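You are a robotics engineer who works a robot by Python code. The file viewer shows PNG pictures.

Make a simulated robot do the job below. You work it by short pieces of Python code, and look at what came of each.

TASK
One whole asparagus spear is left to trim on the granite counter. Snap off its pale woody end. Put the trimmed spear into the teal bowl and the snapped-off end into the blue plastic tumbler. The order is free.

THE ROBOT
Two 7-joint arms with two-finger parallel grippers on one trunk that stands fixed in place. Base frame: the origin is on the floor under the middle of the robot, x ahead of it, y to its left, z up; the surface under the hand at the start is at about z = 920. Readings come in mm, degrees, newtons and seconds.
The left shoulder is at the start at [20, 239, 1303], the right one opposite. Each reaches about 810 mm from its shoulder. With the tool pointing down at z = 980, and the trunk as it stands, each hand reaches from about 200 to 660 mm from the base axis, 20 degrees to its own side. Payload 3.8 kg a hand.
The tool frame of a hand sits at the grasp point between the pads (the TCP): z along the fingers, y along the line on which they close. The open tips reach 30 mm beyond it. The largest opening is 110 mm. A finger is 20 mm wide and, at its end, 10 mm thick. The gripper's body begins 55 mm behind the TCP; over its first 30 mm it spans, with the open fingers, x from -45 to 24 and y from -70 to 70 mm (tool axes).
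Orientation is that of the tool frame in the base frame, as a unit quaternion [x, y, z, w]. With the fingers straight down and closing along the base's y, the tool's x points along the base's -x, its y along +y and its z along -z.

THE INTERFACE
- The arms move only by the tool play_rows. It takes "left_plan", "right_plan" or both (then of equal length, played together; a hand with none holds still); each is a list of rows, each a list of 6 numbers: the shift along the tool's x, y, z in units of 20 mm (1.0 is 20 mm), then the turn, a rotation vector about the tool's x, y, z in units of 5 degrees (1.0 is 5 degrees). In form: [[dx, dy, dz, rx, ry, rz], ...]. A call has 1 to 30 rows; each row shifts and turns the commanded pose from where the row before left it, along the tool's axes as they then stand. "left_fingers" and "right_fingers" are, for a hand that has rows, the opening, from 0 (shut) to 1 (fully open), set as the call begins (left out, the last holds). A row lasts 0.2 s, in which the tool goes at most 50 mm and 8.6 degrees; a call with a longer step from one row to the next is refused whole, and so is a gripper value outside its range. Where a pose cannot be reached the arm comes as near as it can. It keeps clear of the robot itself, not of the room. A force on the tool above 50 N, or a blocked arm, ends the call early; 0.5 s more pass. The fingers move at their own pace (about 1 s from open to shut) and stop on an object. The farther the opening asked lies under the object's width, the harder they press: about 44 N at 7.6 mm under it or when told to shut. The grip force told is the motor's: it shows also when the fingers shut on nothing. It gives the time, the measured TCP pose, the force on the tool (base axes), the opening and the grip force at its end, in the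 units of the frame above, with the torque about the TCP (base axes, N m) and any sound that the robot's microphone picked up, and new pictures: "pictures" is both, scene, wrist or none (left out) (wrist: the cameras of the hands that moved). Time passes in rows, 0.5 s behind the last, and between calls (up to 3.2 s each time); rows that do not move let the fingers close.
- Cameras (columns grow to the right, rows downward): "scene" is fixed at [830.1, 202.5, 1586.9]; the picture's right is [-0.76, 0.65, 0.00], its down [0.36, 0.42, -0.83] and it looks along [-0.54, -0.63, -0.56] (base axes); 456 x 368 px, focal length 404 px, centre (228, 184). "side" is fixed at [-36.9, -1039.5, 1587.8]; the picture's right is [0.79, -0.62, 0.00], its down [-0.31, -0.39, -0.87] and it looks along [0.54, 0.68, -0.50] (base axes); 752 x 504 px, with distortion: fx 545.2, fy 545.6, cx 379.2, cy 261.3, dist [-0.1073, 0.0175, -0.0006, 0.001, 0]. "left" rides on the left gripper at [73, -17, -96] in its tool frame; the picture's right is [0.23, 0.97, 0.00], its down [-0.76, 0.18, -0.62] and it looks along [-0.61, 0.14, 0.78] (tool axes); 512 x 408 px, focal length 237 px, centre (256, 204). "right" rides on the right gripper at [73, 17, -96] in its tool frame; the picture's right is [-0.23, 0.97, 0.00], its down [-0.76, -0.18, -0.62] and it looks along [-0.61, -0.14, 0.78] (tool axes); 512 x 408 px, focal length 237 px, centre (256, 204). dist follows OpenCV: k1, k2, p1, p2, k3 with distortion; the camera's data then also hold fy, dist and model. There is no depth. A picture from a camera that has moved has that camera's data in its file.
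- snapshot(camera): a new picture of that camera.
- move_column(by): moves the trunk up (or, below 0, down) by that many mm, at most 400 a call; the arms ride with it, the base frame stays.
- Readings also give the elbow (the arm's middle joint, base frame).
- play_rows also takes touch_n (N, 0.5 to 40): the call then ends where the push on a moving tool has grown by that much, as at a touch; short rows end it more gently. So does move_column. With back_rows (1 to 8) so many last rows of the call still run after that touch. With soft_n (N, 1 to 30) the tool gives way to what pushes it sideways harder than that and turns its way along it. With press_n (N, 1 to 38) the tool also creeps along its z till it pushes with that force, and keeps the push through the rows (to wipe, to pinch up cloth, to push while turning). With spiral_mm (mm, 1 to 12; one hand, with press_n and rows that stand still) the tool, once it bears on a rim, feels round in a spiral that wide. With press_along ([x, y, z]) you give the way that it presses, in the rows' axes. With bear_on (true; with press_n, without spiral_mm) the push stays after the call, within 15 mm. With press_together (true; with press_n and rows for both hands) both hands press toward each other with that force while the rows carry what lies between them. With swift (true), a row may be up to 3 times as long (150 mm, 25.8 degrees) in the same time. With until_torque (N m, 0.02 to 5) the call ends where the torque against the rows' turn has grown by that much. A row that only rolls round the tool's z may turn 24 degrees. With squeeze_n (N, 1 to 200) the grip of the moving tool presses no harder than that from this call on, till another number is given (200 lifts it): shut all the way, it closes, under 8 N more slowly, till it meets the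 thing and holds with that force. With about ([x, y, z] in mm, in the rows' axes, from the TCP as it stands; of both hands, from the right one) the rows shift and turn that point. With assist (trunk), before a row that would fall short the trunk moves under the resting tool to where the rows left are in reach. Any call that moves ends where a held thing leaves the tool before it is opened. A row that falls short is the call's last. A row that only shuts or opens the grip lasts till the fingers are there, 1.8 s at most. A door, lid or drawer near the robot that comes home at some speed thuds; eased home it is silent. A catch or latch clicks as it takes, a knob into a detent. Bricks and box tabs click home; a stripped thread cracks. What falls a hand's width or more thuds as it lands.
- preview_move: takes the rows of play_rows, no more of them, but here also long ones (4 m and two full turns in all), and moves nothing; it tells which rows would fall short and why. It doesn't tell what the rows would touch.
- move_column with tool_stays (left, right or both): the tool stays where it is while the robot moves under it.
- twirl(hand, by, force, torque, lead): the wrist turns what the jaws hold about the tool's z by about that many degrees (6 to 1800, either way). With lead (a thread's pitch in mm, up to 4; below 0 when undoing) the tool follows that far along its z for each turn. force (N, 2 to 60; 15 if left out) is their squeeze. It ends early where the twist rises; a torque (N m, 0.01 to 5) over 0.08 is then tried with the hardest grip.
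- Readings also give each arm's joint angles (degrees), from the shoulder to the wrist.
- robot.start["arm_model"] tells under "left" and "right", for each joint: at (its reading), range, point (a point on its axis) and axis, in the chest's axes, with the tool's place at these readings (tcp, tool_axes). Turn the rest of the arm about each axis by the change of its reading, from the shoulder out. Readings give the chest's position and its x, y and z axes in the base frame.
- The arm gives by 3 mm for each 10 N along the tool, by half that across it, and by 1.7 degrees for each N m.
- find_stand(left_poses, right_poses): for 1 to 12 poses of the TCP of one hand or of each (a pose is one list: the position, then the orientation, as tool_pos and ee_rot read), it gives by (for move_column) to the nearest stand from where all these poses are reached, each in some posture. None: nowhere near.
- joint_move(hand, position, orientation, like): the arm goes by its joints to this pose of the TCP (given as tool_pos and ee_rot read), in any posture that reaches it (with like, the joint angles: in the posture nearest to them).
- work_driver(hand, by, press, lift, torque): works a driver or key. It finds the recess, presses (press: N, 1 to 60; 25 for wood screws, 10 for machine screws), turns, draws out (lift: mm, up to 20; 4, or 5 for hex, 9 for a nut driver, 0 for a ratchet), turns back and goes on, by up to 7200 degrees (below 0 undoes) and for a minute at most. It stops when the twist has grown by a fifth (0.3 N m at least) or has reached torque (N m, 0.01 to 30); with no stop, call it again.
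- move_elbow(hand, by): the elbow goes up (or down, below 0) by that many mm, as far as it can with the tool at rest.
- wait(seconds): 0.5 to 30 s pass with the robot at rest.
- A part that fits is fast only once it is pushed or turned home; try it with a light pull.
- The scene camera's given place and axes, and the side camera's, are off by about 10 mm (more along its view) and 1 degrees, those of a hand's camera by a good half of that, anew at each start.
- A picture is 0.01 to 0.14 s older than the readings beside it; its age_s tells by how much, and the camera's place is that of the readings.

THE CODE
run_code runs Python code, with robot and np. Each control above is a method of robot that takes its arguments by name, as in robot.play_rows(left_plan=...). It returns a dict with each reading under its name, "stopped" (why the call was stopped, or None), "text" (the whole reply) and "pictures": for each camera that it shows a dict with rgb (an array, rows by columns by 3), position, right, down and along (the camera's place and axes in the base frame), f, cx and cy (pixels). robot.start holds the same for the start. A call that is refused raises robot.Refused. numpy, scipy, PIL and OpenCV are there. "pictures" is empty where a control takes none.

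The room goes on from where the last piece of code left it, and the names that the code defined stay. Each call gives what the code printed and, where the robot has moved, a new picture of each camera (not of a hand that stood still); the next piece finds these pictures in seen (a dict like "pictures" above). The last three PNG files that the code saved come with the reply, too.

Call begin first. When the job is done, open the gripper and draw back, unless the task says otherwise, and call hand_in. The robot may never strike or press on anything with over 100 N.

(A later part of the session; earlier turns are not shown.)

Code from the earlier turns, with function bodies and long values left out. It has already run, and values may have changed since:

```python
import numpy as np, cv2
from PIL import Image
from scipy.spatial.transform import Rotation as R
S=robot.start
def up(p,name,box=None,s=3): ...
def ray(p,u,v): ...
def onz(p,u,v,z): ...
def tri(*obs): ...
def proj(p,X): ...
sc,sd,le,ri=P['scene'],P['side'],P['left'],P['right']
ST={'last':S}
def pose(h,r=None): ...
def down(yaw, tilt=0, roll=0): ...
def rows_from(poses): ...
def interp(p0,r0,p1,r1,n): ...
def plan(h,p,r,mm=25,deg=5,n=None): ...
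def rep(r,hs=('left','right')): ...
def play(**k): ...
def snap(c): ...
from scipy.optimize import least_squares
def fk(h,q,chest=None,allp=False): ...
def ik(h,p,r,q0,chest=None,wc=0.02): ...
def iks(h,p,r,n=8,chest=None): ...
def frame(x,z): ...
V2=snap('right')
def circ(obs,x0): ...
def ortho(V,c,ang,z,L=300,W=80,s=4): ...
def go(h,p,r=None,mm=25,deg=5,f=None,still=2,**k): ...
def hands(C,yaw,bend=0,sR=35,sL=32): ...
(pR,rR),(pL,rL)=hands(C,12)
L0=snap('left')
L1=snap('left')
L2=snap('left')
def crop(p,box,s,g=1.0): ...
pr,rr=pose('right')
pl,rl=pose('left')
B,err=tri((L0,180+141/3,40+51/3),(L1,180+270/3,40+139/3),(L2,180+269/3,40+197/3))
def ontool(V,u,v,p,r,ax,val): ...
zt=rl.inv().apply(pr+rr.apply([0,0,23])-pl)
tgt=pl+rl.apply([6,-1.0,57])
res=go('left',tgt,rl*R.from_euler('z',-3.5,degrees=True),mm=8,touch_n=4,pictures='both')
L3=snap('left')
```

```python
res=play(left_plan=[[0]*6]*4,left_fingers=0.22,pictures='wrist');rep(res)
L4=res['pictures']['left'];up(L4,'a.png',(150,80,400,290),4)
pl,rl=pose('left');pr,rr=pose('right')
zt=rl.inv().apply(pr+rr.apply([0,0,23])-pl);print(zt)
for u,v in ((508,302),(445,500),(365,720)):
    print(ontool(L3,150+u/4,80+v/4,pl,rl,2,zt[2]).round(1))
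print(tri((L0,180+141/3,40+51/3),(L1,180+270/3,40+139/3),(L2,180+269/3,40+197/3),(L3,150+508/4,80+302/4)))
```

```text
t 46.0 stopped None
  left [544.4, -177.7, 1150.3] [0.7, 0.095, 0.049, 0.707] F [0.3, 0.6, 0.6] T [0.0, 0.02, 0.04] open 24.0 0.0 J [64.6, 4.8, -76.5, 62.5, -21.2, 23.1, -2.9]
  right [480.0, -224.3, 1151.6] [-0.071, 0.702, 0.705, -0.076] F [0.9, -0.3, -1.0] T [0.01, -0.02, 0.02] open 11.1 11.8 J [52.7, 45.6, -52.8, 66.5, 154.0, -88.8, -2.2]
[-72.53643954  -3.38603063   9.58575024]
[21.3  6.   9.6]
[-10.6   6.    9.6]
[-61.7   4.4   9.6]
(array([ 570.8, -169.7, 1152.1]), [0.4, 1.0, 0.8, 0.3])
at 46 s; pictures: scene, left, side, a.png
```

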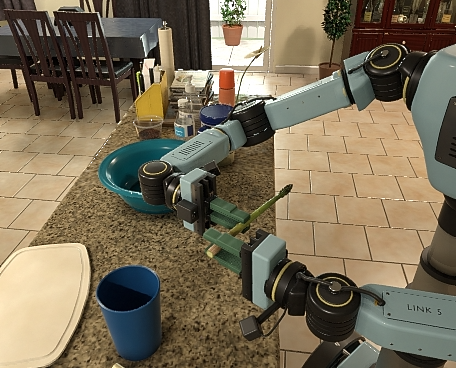

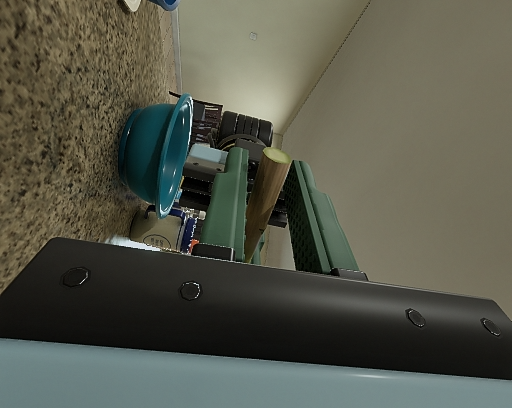

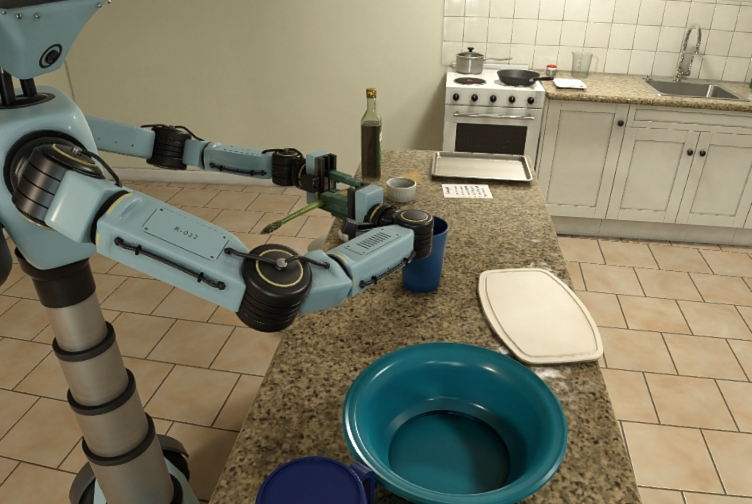

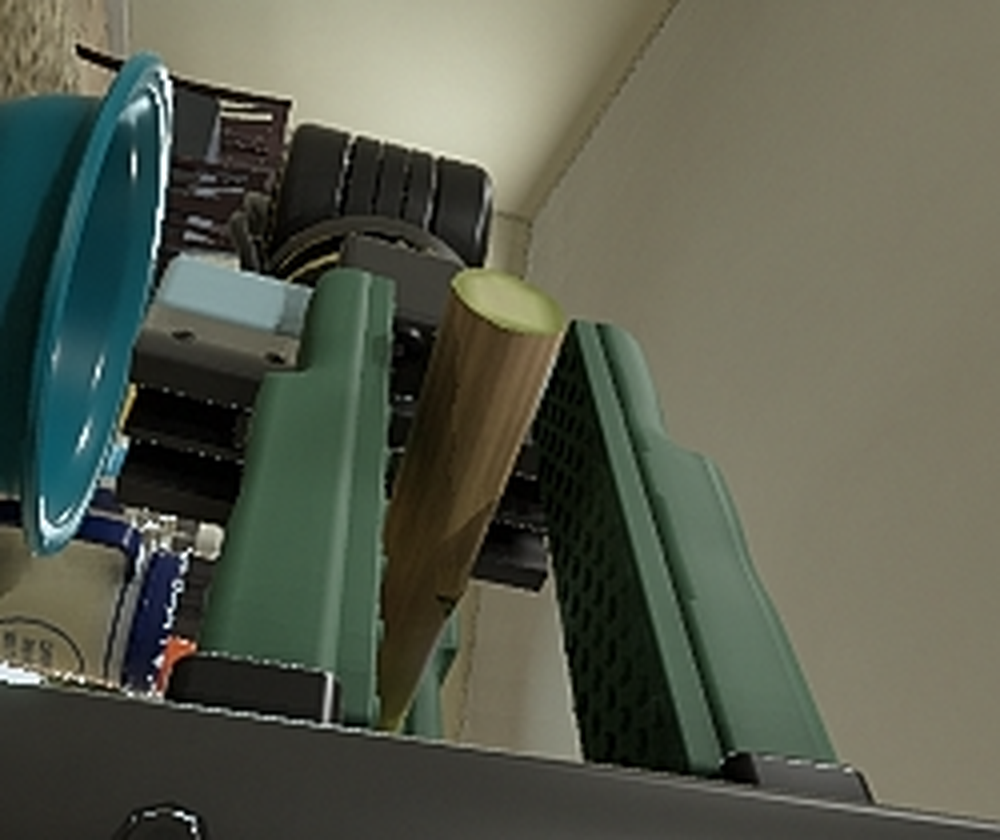

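```python
res=play(left_plan=[[0]*6]*7,left_fingers=0,squeeze_n=15,pictures='wrist');rep(res)
up(res['pictures']['left'],'a.png',(150,80,400,290),4)
up(snap('scene'),'b.png',(150,150,330,310),5)
```

```text
t 48.4 stopped None
  left [544.1, -178.2, 1150.5] [0.7, 0.095, 0.05, 0.706] F [-0.1, -0.5, 0.1] T [0.01, -0.08, 0.01] open 12.4 13.6 J [64.6, 4.8, -76.6, 62.5, -21.3, 23.1, -3.0]
  right [480.0, -224.3, 1151.9] [-0.072, 0.701, 0.706, -0.075] F [-0.6, 0.0, 1.5] T [0.04, -0.08, 0.04] open 11.1 12.0 J [52.7, 45.5, -52.8, 66.4, 154.0, -88.9, -2.3]
at 48 s; pictures: scene, left, side, a.png, b.png
```

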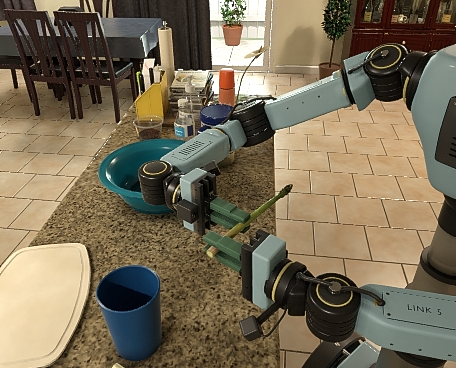

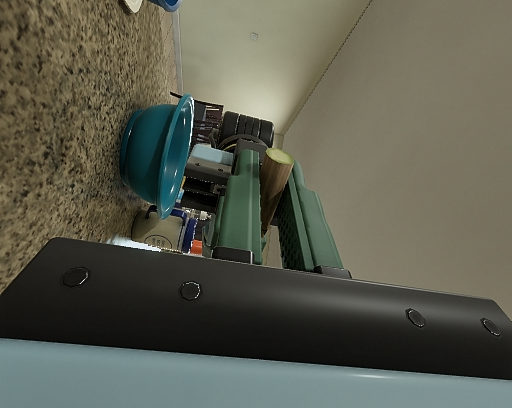

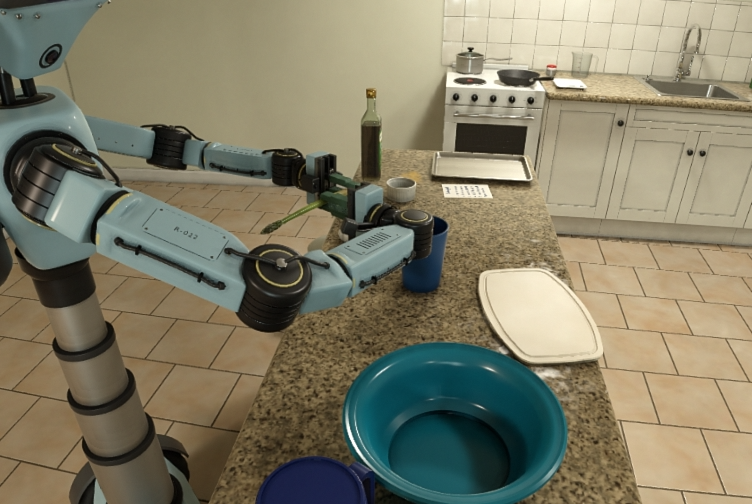

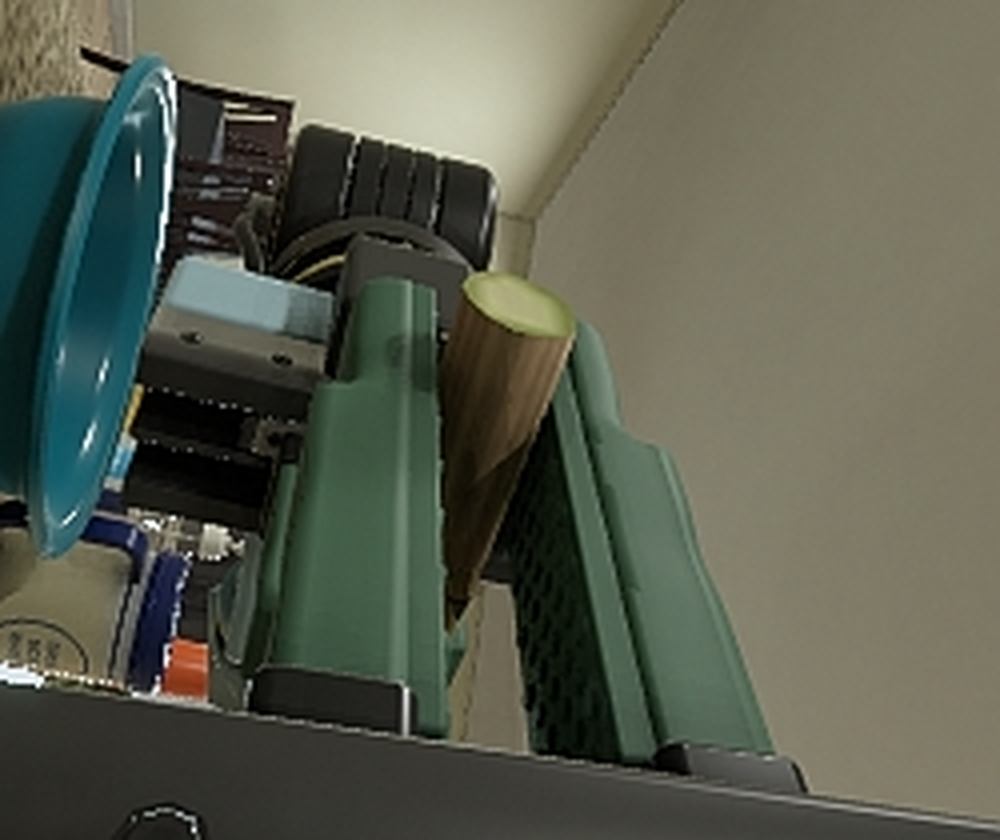

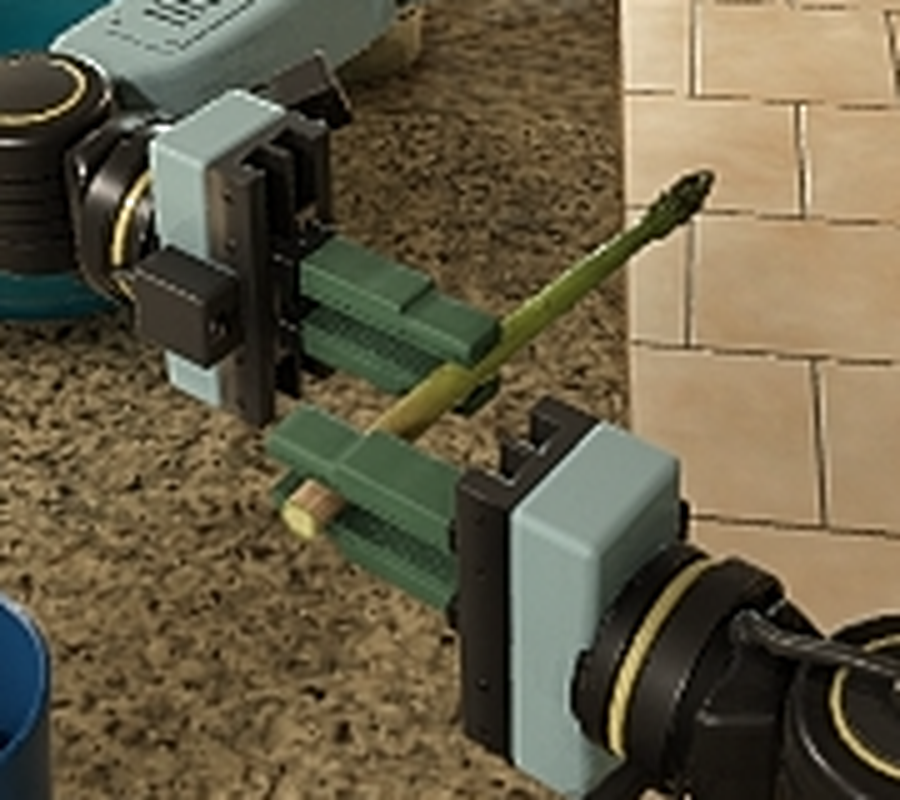

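```python
res=play(right_plan=[[0]*6]*4,right_fingers=0.22,pictures='wrist');rep(res)
up(snap('scene'),'b.png',(150,150,330,310),5)
res=play(right_plan=[[0,0,0.175,0,0,0]]*4+[[0]*6]*2,touch_n=3,pictures='wrist');rep(res)
up(res['pictures']['right'],'a.png',(156,80,376,290),4)
```

```text
t 49.6 stopped None
  left [544.1, -178.3, 1150.9] [0.7, 0.095, 0.05, 0.706] F [0.1, 0.3, 0.1] T [0.0, -0.01, 0.01] open 12.4 13.3 J [64.6, 4.8, -76.6, 62.6, -21.3, 23.0, -2.9]
  right [480.0, -224.3, 1152.2] [-0.074, 0.704, 0.703, -0.073] F [1.0, -0.1, -0.1] T [-0.03, 0.01, 0.05] open 24.3 0.1 J [52.8, 45.6, -52.8, 66.6, 153.7, -88.8, -2.5]
t 51.0 stopped None
  left [544.2, -178.3, 1150.8] [0.7, 0.096, 0.05, 0.706] F [-0.3, 0.0, -0.7] T [0.02, -0.03, 0.02] open 12.4 13.6 J [64.3, 4.7, -76.5, 62.3, -21.3, 23.2, -3.2]
  right [476.2, -211.6, 1150.1] [-0.074, 0.704, 0.703, -0.073] F [-0.1, 0.0, -0.5] T [-0.03, -0.01, 0.0] open 24.3 0.1 J [48.1, 42.9, -44.5, 68.9, 147.7, -88.4, 1.2]
at 51 s; pictures: scene, right, side, b.png, a.png
```

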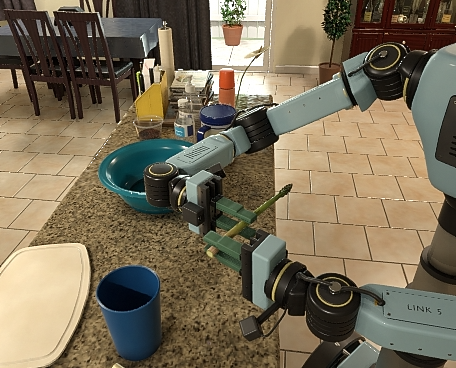

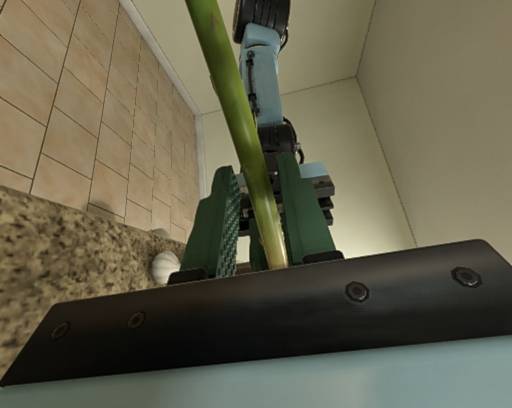

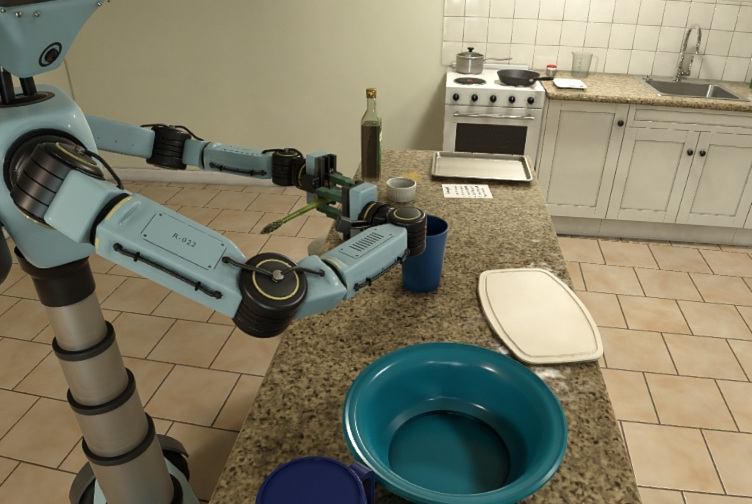

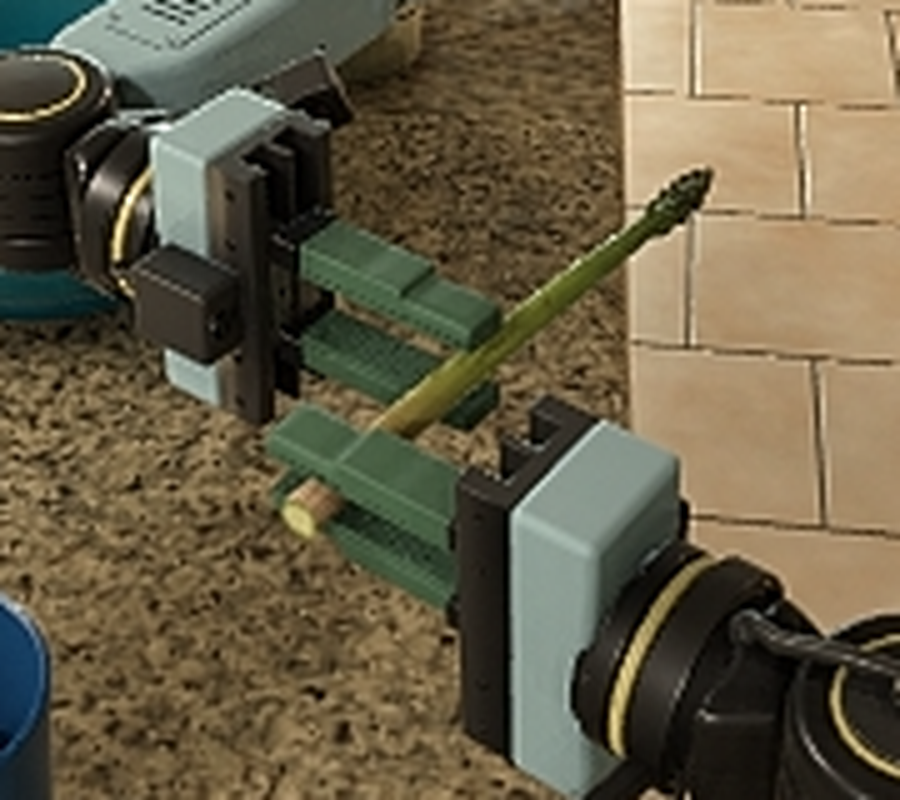

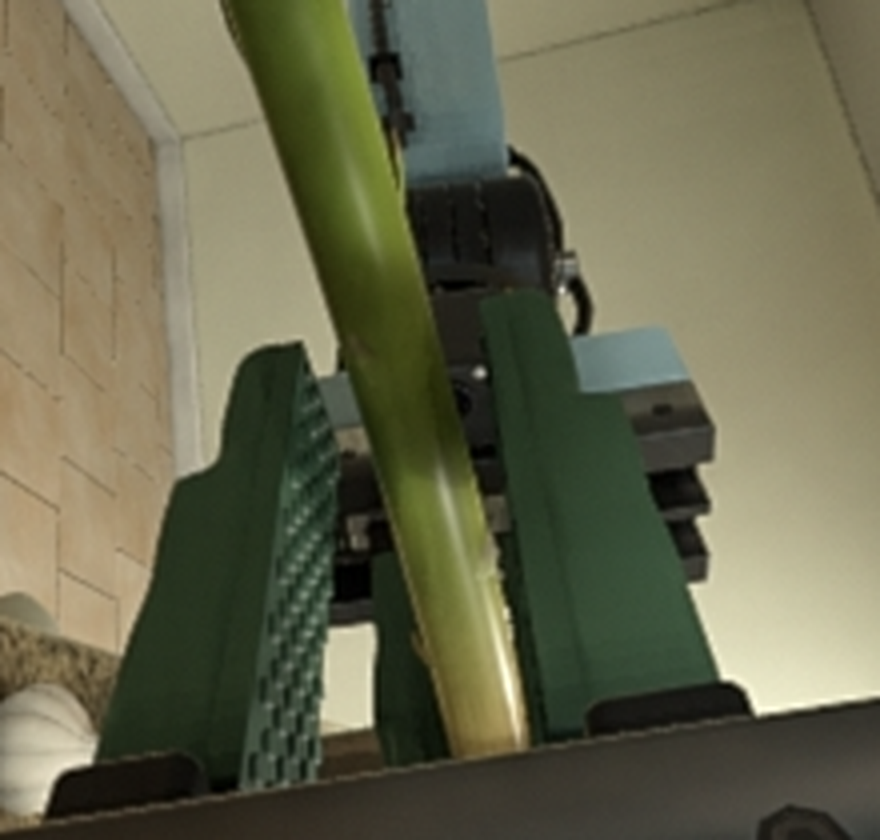

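```python
res=play(right_plan=[[-0.1,0.11,0,0,0,0]]+[[0]*6]*2);rep(res)
res=play(right_plan=[[0]*6]*7,right_fingers=0,squeeze_n=18,pictures='wrist');rep(res)
up(res['pictures']['right'],'a.png',(156,80,376,290),4)
```

```text
t 51.7 stopped None
  left [544.7, -177.6, 1150.4] [0.7, 0.095, 0.051, 0.706] F [-0.2, 0.3, 0.4] T [0.0, 0.01, 0.0] open 12.4 13.0 J [64.6, 4.8, -76.6, 62.5, -21.3, 23.1, -3.0]
  right [479.1, -211.5, 1152.2] [-0.074, 0.704, 0.703, -0.073] F [0.3, -0.5, 0.5] T [-0.01, -0.01, 0.01] open 24.3 0.0 J [47.8, 42.1, -42.4, 68.7, 146.4, -89.0, 2.5]
t 54.1 stopped None
  left [544.8, -177.6, 1150.3] [0.7, 0.095, 0.05, 0.706] F [-0.5, -0.5, 0.8] T [-0.06, 0.0, 0.01] open 12.4 13.1 J [64.5, 4.8, -76.6, 62.5, -21.3, 23.1, -2.9]
  right [477.8, -211.9, 1152.6] [-0.073, 0.704, 0.702, -0.073] F [0.6, 0.1, -0.4] T [0.0, 0.05, -0.02] open 10.9 17.3 J [47.8, 42.2, -42.5, 68.7, 146.4, -89.1, 2.6]
at 54 s; pictures: scene, right, side, a.png
```

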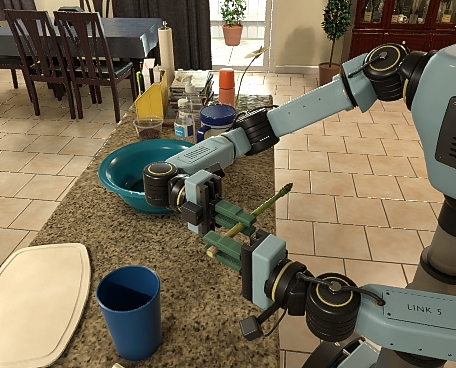

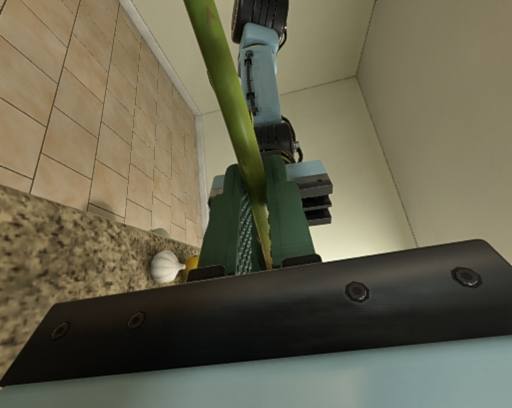

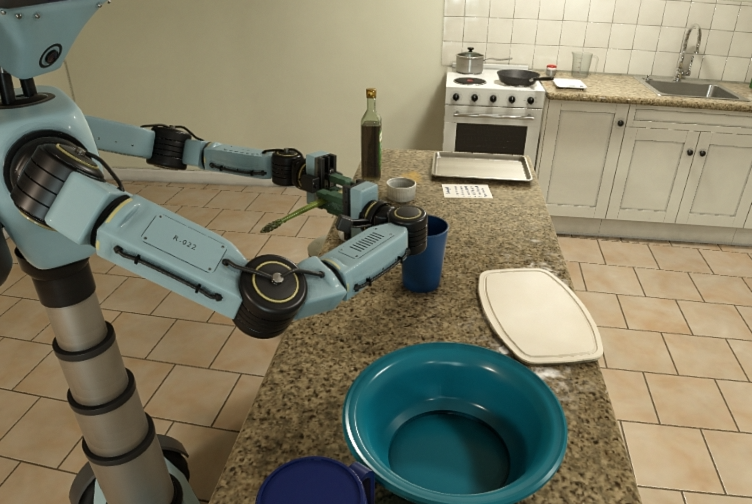

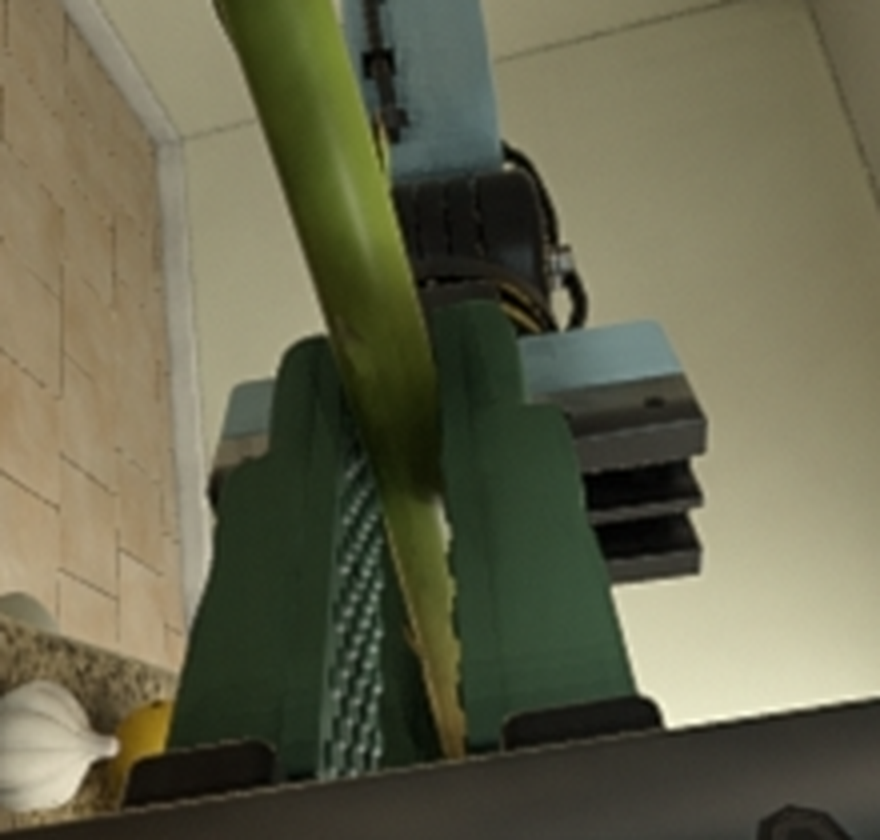

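```python
PL0,RL0=pose('left');PR0,RR0=pose('right')
U=R.from_euler('z',12,degrees=True).apply([1,0,0]);W=np.cross([0,0,1],U)
Lsp=(PL0-PR0)@U;print(Lsp)
def bendpose(a):
    ar=np.radians(a)
    chord=Lsp*(0.5*np.cos(ar)+0.5*np.sinc(ar/np.pi));d=(Lsp-chord)/2
    return (PL0-d*U,RL0*R.from_euler('z',-a,degrees=True)),(PR0+d*U,RR0*R.from_euler('z',-a,degrees=True))
ST['a']=0;log=[]
def bend(to,n=3):
    ps=[bendpose(a) for a in np.linspace(ST['a'],to,n+1)]
    z=[[0]*6]*2
    res=play(left_plan=rows_from([p[0] for p in ps])+z,right_plan=rows_from([p[1] for p in ps])+z)
    ST['a']=to
    tl=np.array(res['left_wrist_torque'])@W;tr=np.array(res['right_wrist_torque'])@W
    extra=[k for k in res if k not in S]
    print(to,'T',round(tl,2),round(tr,2),'F',res['left_force'],res['right_force'],'open',res['left_opening'],res['right_opening'],res['left_gripper_force'],res['right_gripper_force'],res['stopped'],{k:res[k] for k in extra})
    log.append((to,tl,tr));return res,tl,tr
for a in (2,4,6,8):
    res,tl,tr=bend(a,2)
    if res['stopped'] or 'sound' in res['text'].lower() or max(abs(tl),abs(tr))>0.5: break
print(res['text'])
up(snap('scene'),'b.png',(150,150,330,310),5)
```

```text
72.66726024421408
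2 T -0.2 0.23 F [0.5, 0.1, 0.3] [-0.2, 0.3, 0.2] open 12.4 10.9 13.3 17.7 None {'left_mean force': [-0.14, -0.35, -0.48], 'right_mean force': [0.32, 0.61, 0.11], "left joints allow a turn about the tool's z of": [190.0, -220.0], "right joints allow a turn about the tool's z of": [180.0, -190.0]}
4 T 0.0 0.0 F [1.2, -0.3, -0.1] [-0.7, -0.4, 0.4] open 12.4 10.9 13.2 17.7 None {'left_mean force': [-0.01, 0.18, 0.07], 'right_mean force': [0.12, 0.07, -0.19], "left joints allow a turn about the tool's z of": [200.0, -220.0], "right joints allow a turn about the tool's z of": [180.0, -190.0]}
6 T -0.01 -0.0 F [-0.9, -0.4, 0.7] [-0.2, 0.1, 0.2] open 12.4 10.9 13.5 18.0 None {'left_mean force': [-0.2, -0.09, -0.11], 'right_mean force': [0.69, 0.0, -0.06], "left joints allow a turn about the tool's z of": [200.0, -220.0], "right joints allow a turn about the tool's z of": [180.0, -180.0]}
8 T 0.01 -0.02 F [0.8, 0.2, 0.2] [-0.5, 0.1, -0.1] open 12.4 10.9 13.6 18.1 None {'left_mean force': [0.25, 0.15, -0.25], 'right_mean force': [0.03, -0.17, -0.37], "left joints allow a turn about the tool's z of": [200.0, -220.0], "right joints allow a turn about the tool's z of": [180.0, -180.0]}
t: 57.9
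left_tool_pos: [546.6, -177.2, 1149.5]
left_ee_rot: [0.691, 0.145, 0.0, 0.708]
left_force: [0.8, 0.2, 0.2]
left_mean force: [0.25, 0.15, -0.25]
left_wrist_torque: [0.0, 0.01, -0.01]
left_opening: 12.4
left_gripper_force: 13.6
left_joint angles: [65.2, 4.9, -77.9, 62.0, -18.3, 23.3, 3.1]
left_elbow: [314.7, 237.1, 1180.2]
right_tool_pos: [475.9, -211.2, 1153.8]
right_ee_rot: [-0.122, 0.696, 0.707, -0.025]
right_force: [-0.5, 0.1, -0.1]
right_mean force: [0.03, -0.17, -0.37]
right_wrist_torque: [0.01, -0.02, -0.02]
right_opening: 10.9
right_gripper_force: 18.1
right_joint angles: [46.8, 41.6, -40.4, 69.1, 145.1, -89.4, -4.3]
right_elbow: [220.1, -436.8, 1153.8]
left joints allow a turn about the tool's z of: [200.0, -220.0]
right joints allow a turn about the tool's z of: [180.0, -180.0]
trunk travel left (down, up): [-406.0, 164.0]
chest position: [-0.8, 0.3, 1308.9]
chest axes: [[1.0, 0.0, 0.0], [0.0, 1.0, 0.0001], [0.0, -0.0001, 1.0]]
at 58 s; pictures: scene, right, left, side, b.png
```

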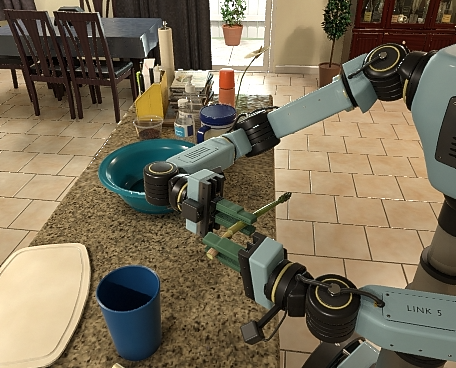

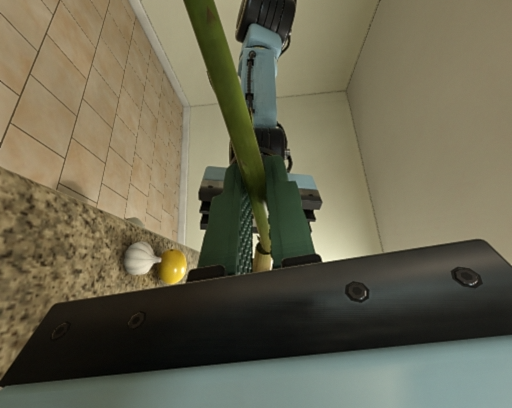

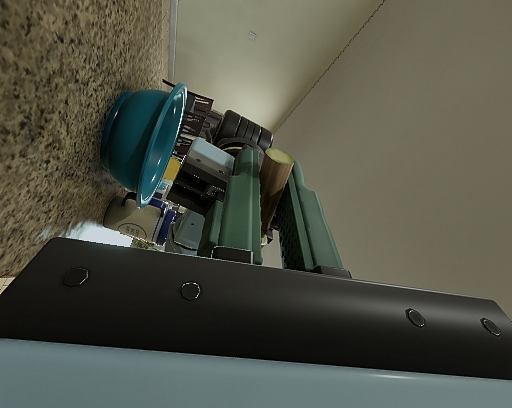

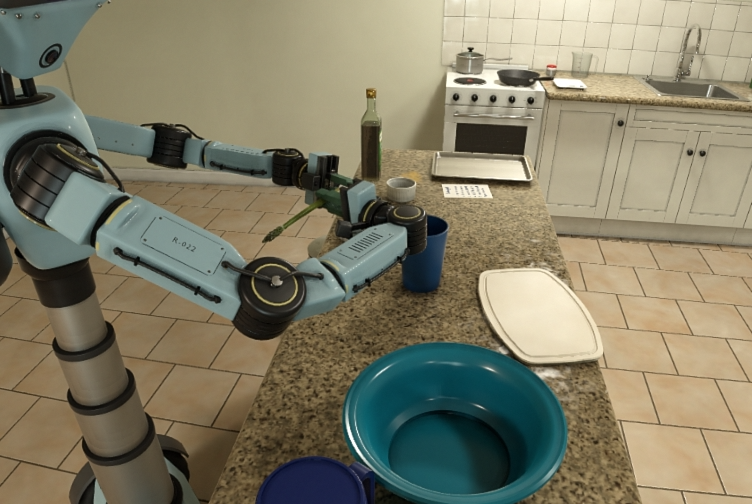

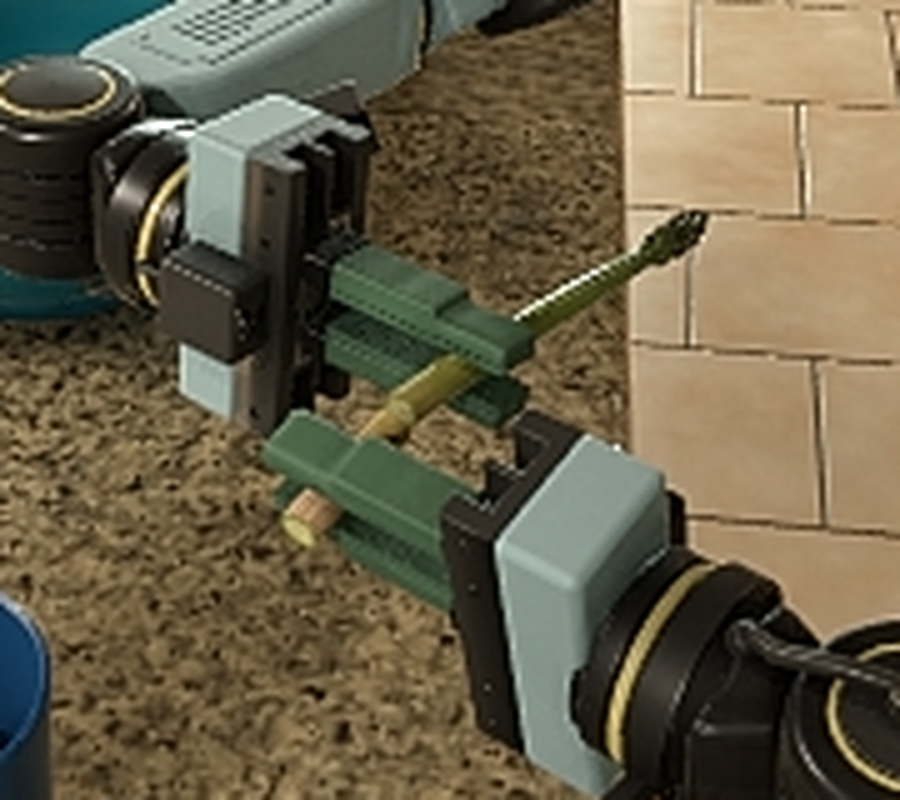

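```python
pr,rr=pose('right')
res=go('right',pr-35*U-30*W,rr,mm=6,touch_n=4);rep(res,('left',))
up(snap('scene'),'b.png',(150,150,330,310),5)
RB=snap('right');up(RB,'a.png',(156,80,376,290),4)
```

```text
t 60.4 stopped None
  right [450.6, -249.0, 1153.6] [-0.122, 0.697, 0.706, -0.026] F [0.5, -0.1, -0.7] T [-0.02, -0.01, 0.02] open 10.9 17.5 J [42.2, 47.6, -37.4, 73.4, 147.6, -91.4, -4.9]
t 60.4 stopped None
  left [546.6, -177.2, 1149.4] [0.692, 0.144, 0.0, 0.707] F [-0.2, 0.3, 0.0] T [0.0, -0.01, -0.01] open 12.4 13.6 J [65.2, 4.9, -77.9, 62.0, -18.3, 23.3, 3.1]
at 60 s; pictures: scene, right, side, b.png, a.png
```

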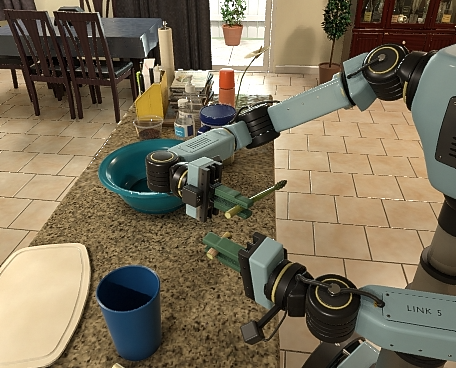

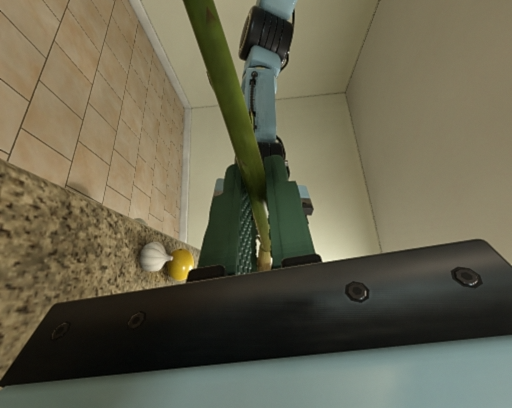

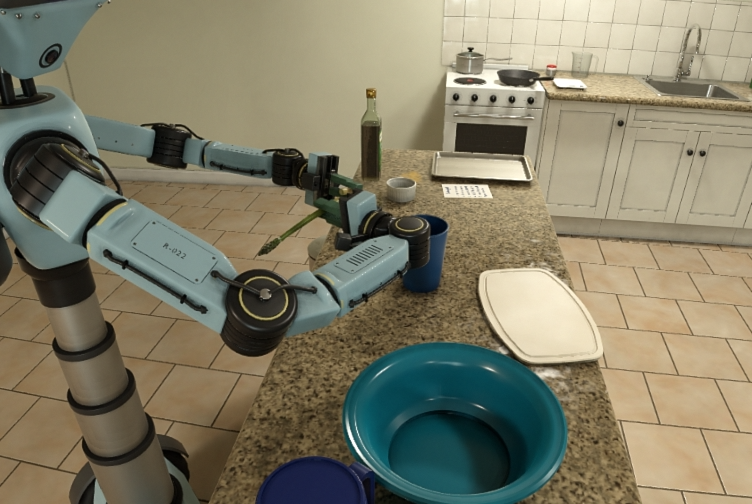

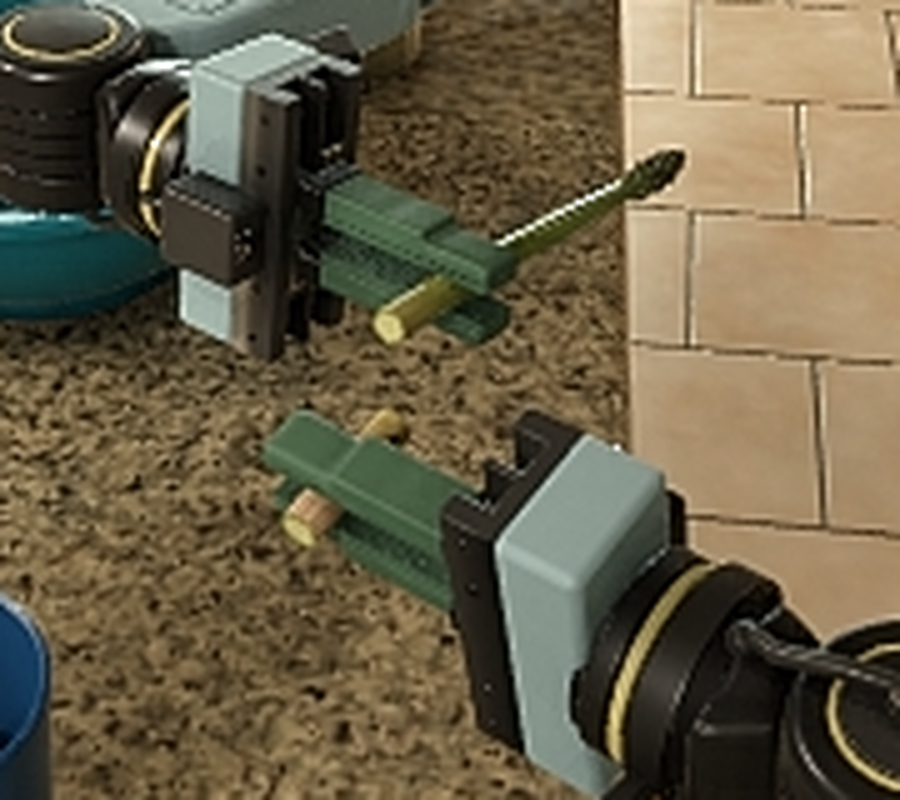

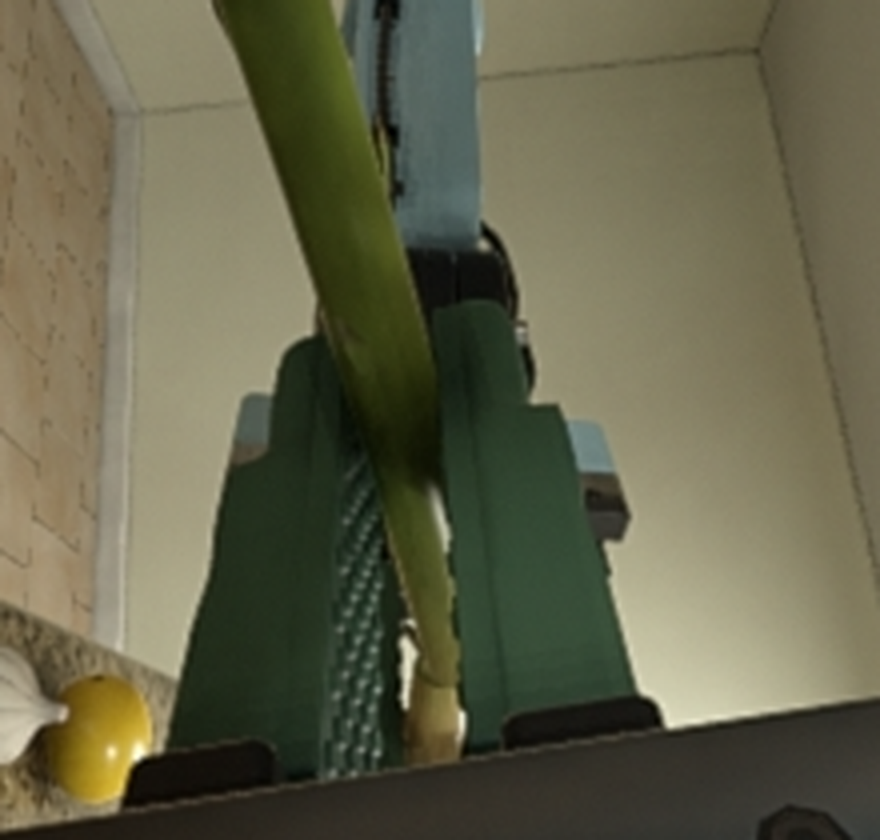

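```python
def circ1(obs,x0):
    def f(x):
        return [np.linalg.norm(onz(V,u,v,x[2])[:2]-x[:2])-x[3] for V,l in obs for u,v in l]
    s=least_squares(f,x0);return s.x.round(1),s.fun.round(1)
print(circ1([(ri,[(38,137),(105,85),(214,185),(160,107),(60,102),(55,185),(195,222)]),(V2,[(163,5),(140,62),(100,94),(55,103),(2,94)])],[372,-661,1012,165]))
for z in (925,):
    print([onz(ri,u,v,z).round(0) for u,v in ((105,142),(135,111),(191,160),(160,187))])
    print([onz(sd,300+u/3,180+v/3,z).round(0) for u,v in ((265,825),(630,835),(430,690))])
res=go('right',[440,-330,1170],rr*R.from_euler('z',8,degrees=True),mm=15)
res=go('right',[440,-430,1170],down(0),mm=15,deg=5)
```

```text
(array([ 374.7, -671.1, 1035.3,  155. ]), array([ 0.3,  3.6, -2.2, -2.9, -4.3,  3. , -2.1,  4.2,  2.7, -0.2, -1. ,
       -1.2]))
[array([ 332., -763.,  925.]), array([ 287., -663.,  925.]), array([ 417., -596.,  925.]), array([ 469., -702.,  925.])]
[array([ 323., -602.,  925.]), array([ 464., -723.,  925.]), array([ 455., -585.,  925.])]
t 62.0 stopped None
  right [440.6, -330.4, 1169.7] [-0.075, 0.701, 0.705, -0.076] F [0.6, -0.3, -0.7] T [-0.01, -0.01, -0.02] open 10.9 18.0 J [44.5, 52.9, -36.7, 64.4, 151.6, -103.2, 0.9]
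t 66.4 stopped None
  right [440.7, -428.1, 1170.9] [0.003, 1.0, 0.0, 0.001] F [0.1, -0.2, -0.5] T [-0.01, -0.01, 0.0] open 10.8 17.7 J [70.4, 65.7, -53.9, 94.5, 83.2, -108.4, 25.6]
at 66 s; pictures: scene, right, side
```

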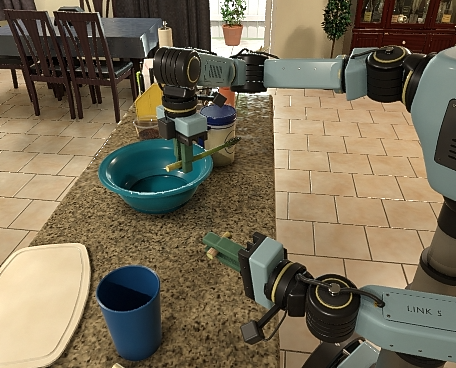

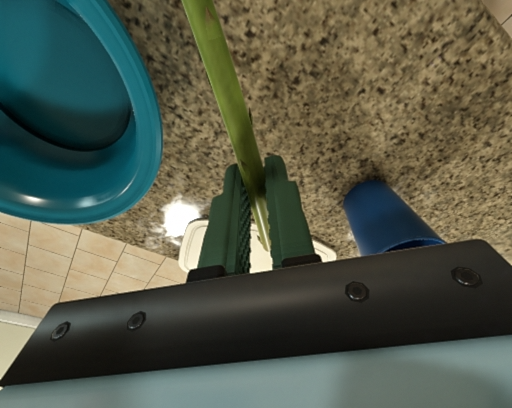

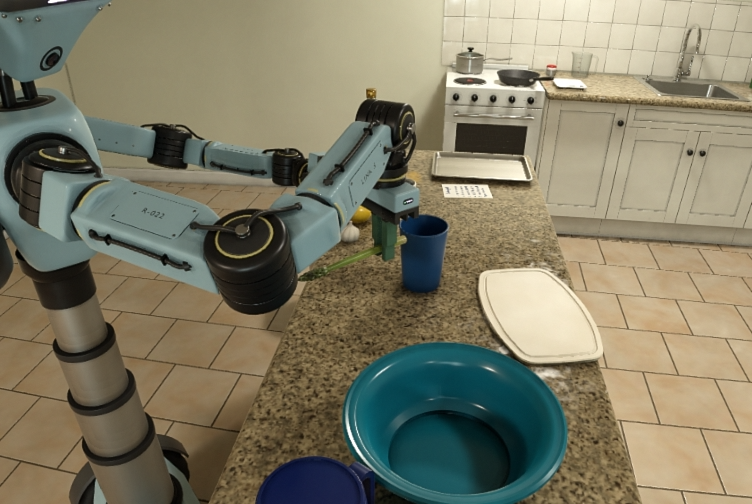

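```python
VB0=snap('right')
hd=lambda a:np.array([np.cos(np.radians(a)),np.sin(np.radians(a)),0])
T=np.array([377,-675,1120])+58*hd(55)
print(robot.preview_move(right_plan=plan('right',T,down(55),15,4)+[[0,0,2,0,0,0]]*4)['text'])
res=go('right',T,down(55),mm=15,deg=4)
VB1=snap('right');up(VB1,'a.png',None,2)
```

```text
every row is in reach
t 69.7 stopped None
  right [410.0, -629.2, 1120.6] [-0.461, 0.888, -0.002, -0.003] F [-0.6, -0.3, -1.2] T [0.01, -0.02, 0.05] open 10.8 18.0 J [64.9, 74.9, -54.2, 66.8, 79.2, -98.1, -65.8]
at 70 s; pictures: scene, right, side, a.png
```

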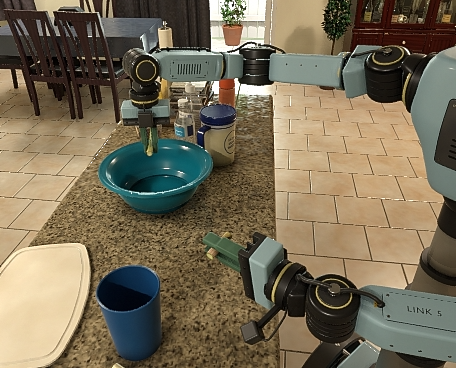

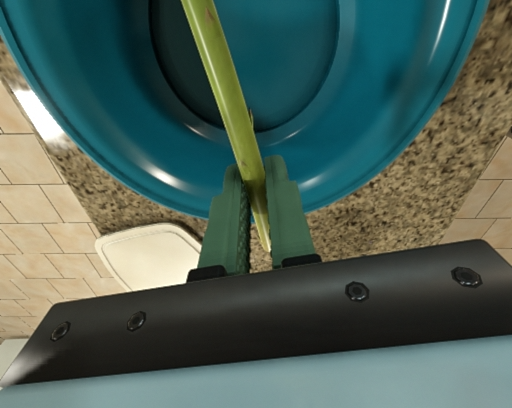

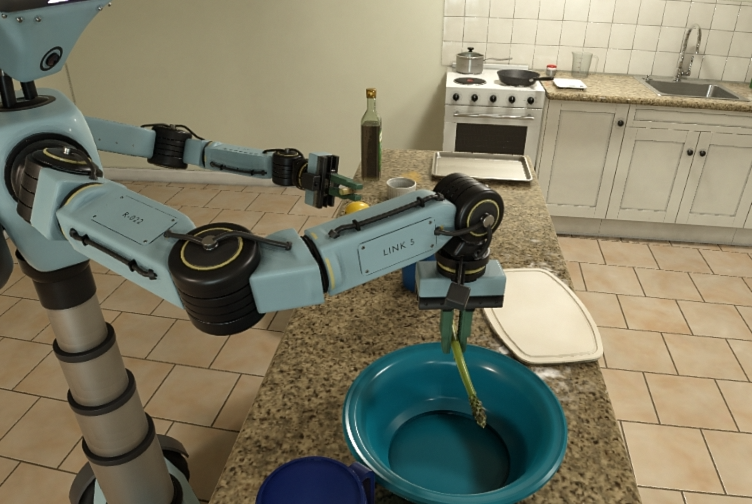

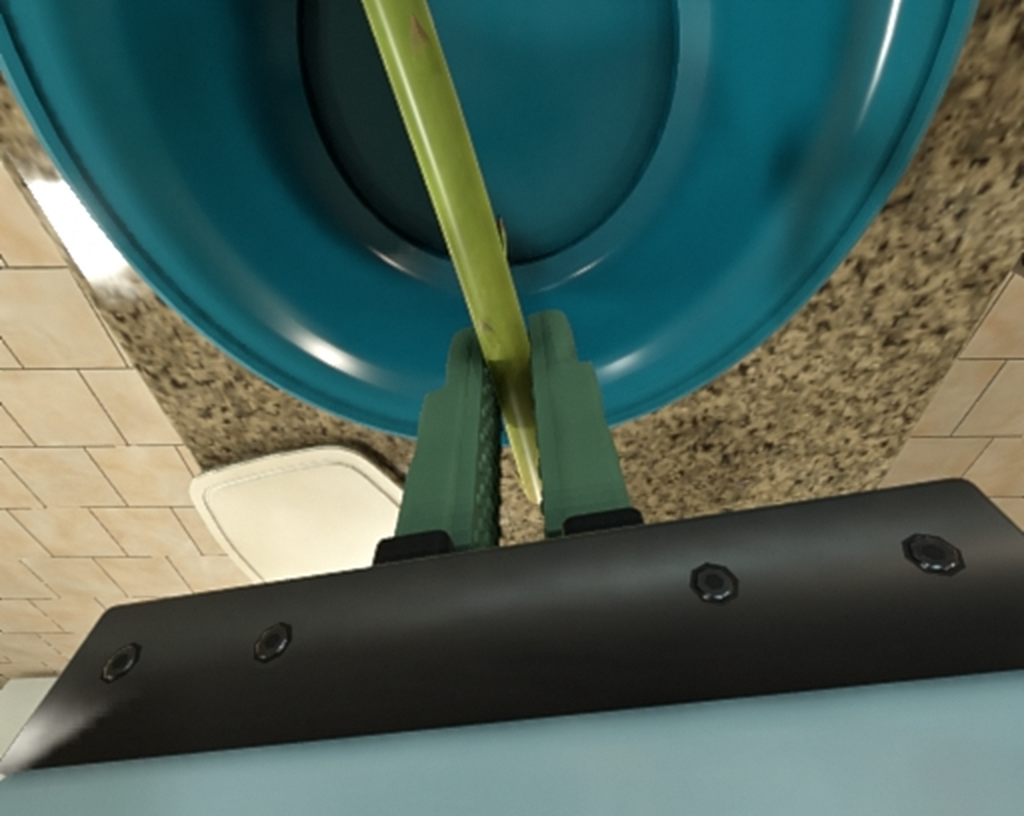

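```python
print('rim',circ1([(VB0,[(107,2),(140,55),(162,130),(150,190),(110,217),(60,223),(2,212)]),(VB1,[(2,42),(45,122),(100,172),(170,209),(340,198),(410,143),(460,72),(488,2)]),(V2,[(163,5),(140,62),(100,94),(55,103),(2,94)])],[372,-661,1012,165]))
print('floor',circ1([(VB0,[(88,22),(118,70),(131,112),(120,140),(85,151),(35,136)]),(VB1,[(149,5),(158,62),(185,108),(265,131),(305,108),(330,65),(340,10)])],[372,-661,925,95]))
print('elbow',ST['last']['right_elbow'])
print('pitcher',tri((sc,218,112),(sd,312,492)), onz(ri,20,20,1000))
q,er=ik('right',np.array([410,-629,965.]),down(55),np.array(ST['last']['right_joint angles']),wc=0.002);print(q.round(0),fk('right',q,allp=True)[2][3].round(0))
```

```text
rim (array([ 374.2, -675.6, 1025.2,  159.7]), array([ 0.3,  1.2,  0.2,  0.3, -3.4, -2.9, -1.2, -1.9,  6.2,  4.1,  0.8,
       -0. ,  0.2,  0.2, -1.5,  1.1, -0.1, -2. , -1.5, -0.3]))
floor (array([ 375.1, -672.9,  939.1,   90.6]), array([ 3.2, -3.3,  0.7,  1.3, -0.6,  0.9, -1. , -1.1,  1.4, -0.3, -0.2,
       -1.6,  0.7]))
elbow [125.8, -543.4, 1276.0]
pitcher (array([ 125. , -685.9, 1086. ]), [17.8, 17.8]) [ 125.62003729 -710.78092076 1000.        ]
[ 55.  70. -67.  58.  86. -75. -69.] [ 139. -532. 1234.]
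at 70 s; pictures: none, as the robot has not moved
```

```python
T=np.array([375,-674,1000])+58*hd(55)
res=go('right',T,down(55),mm=10,touch_n=4,pictures='both')
up(res['pictures']['right'],'a.png',None,2);up(snap('side'),'b.png',(330,300,590,504),4)
```

```text
t 75.1 stopped None
  right [407.4, -625.7, 999.6] [-0.461, 0.887, 0.001, 0.0] F [-0.3, 0.9, 0.0] T [0.0, -0.02, 0.01] open 10.8 17.1 J [55.0, 72.8, -62.5, 63.3, 84.0, -80.2, -66.3]
at 75 s; pictures: scene, right, side, a.png, b.png
```

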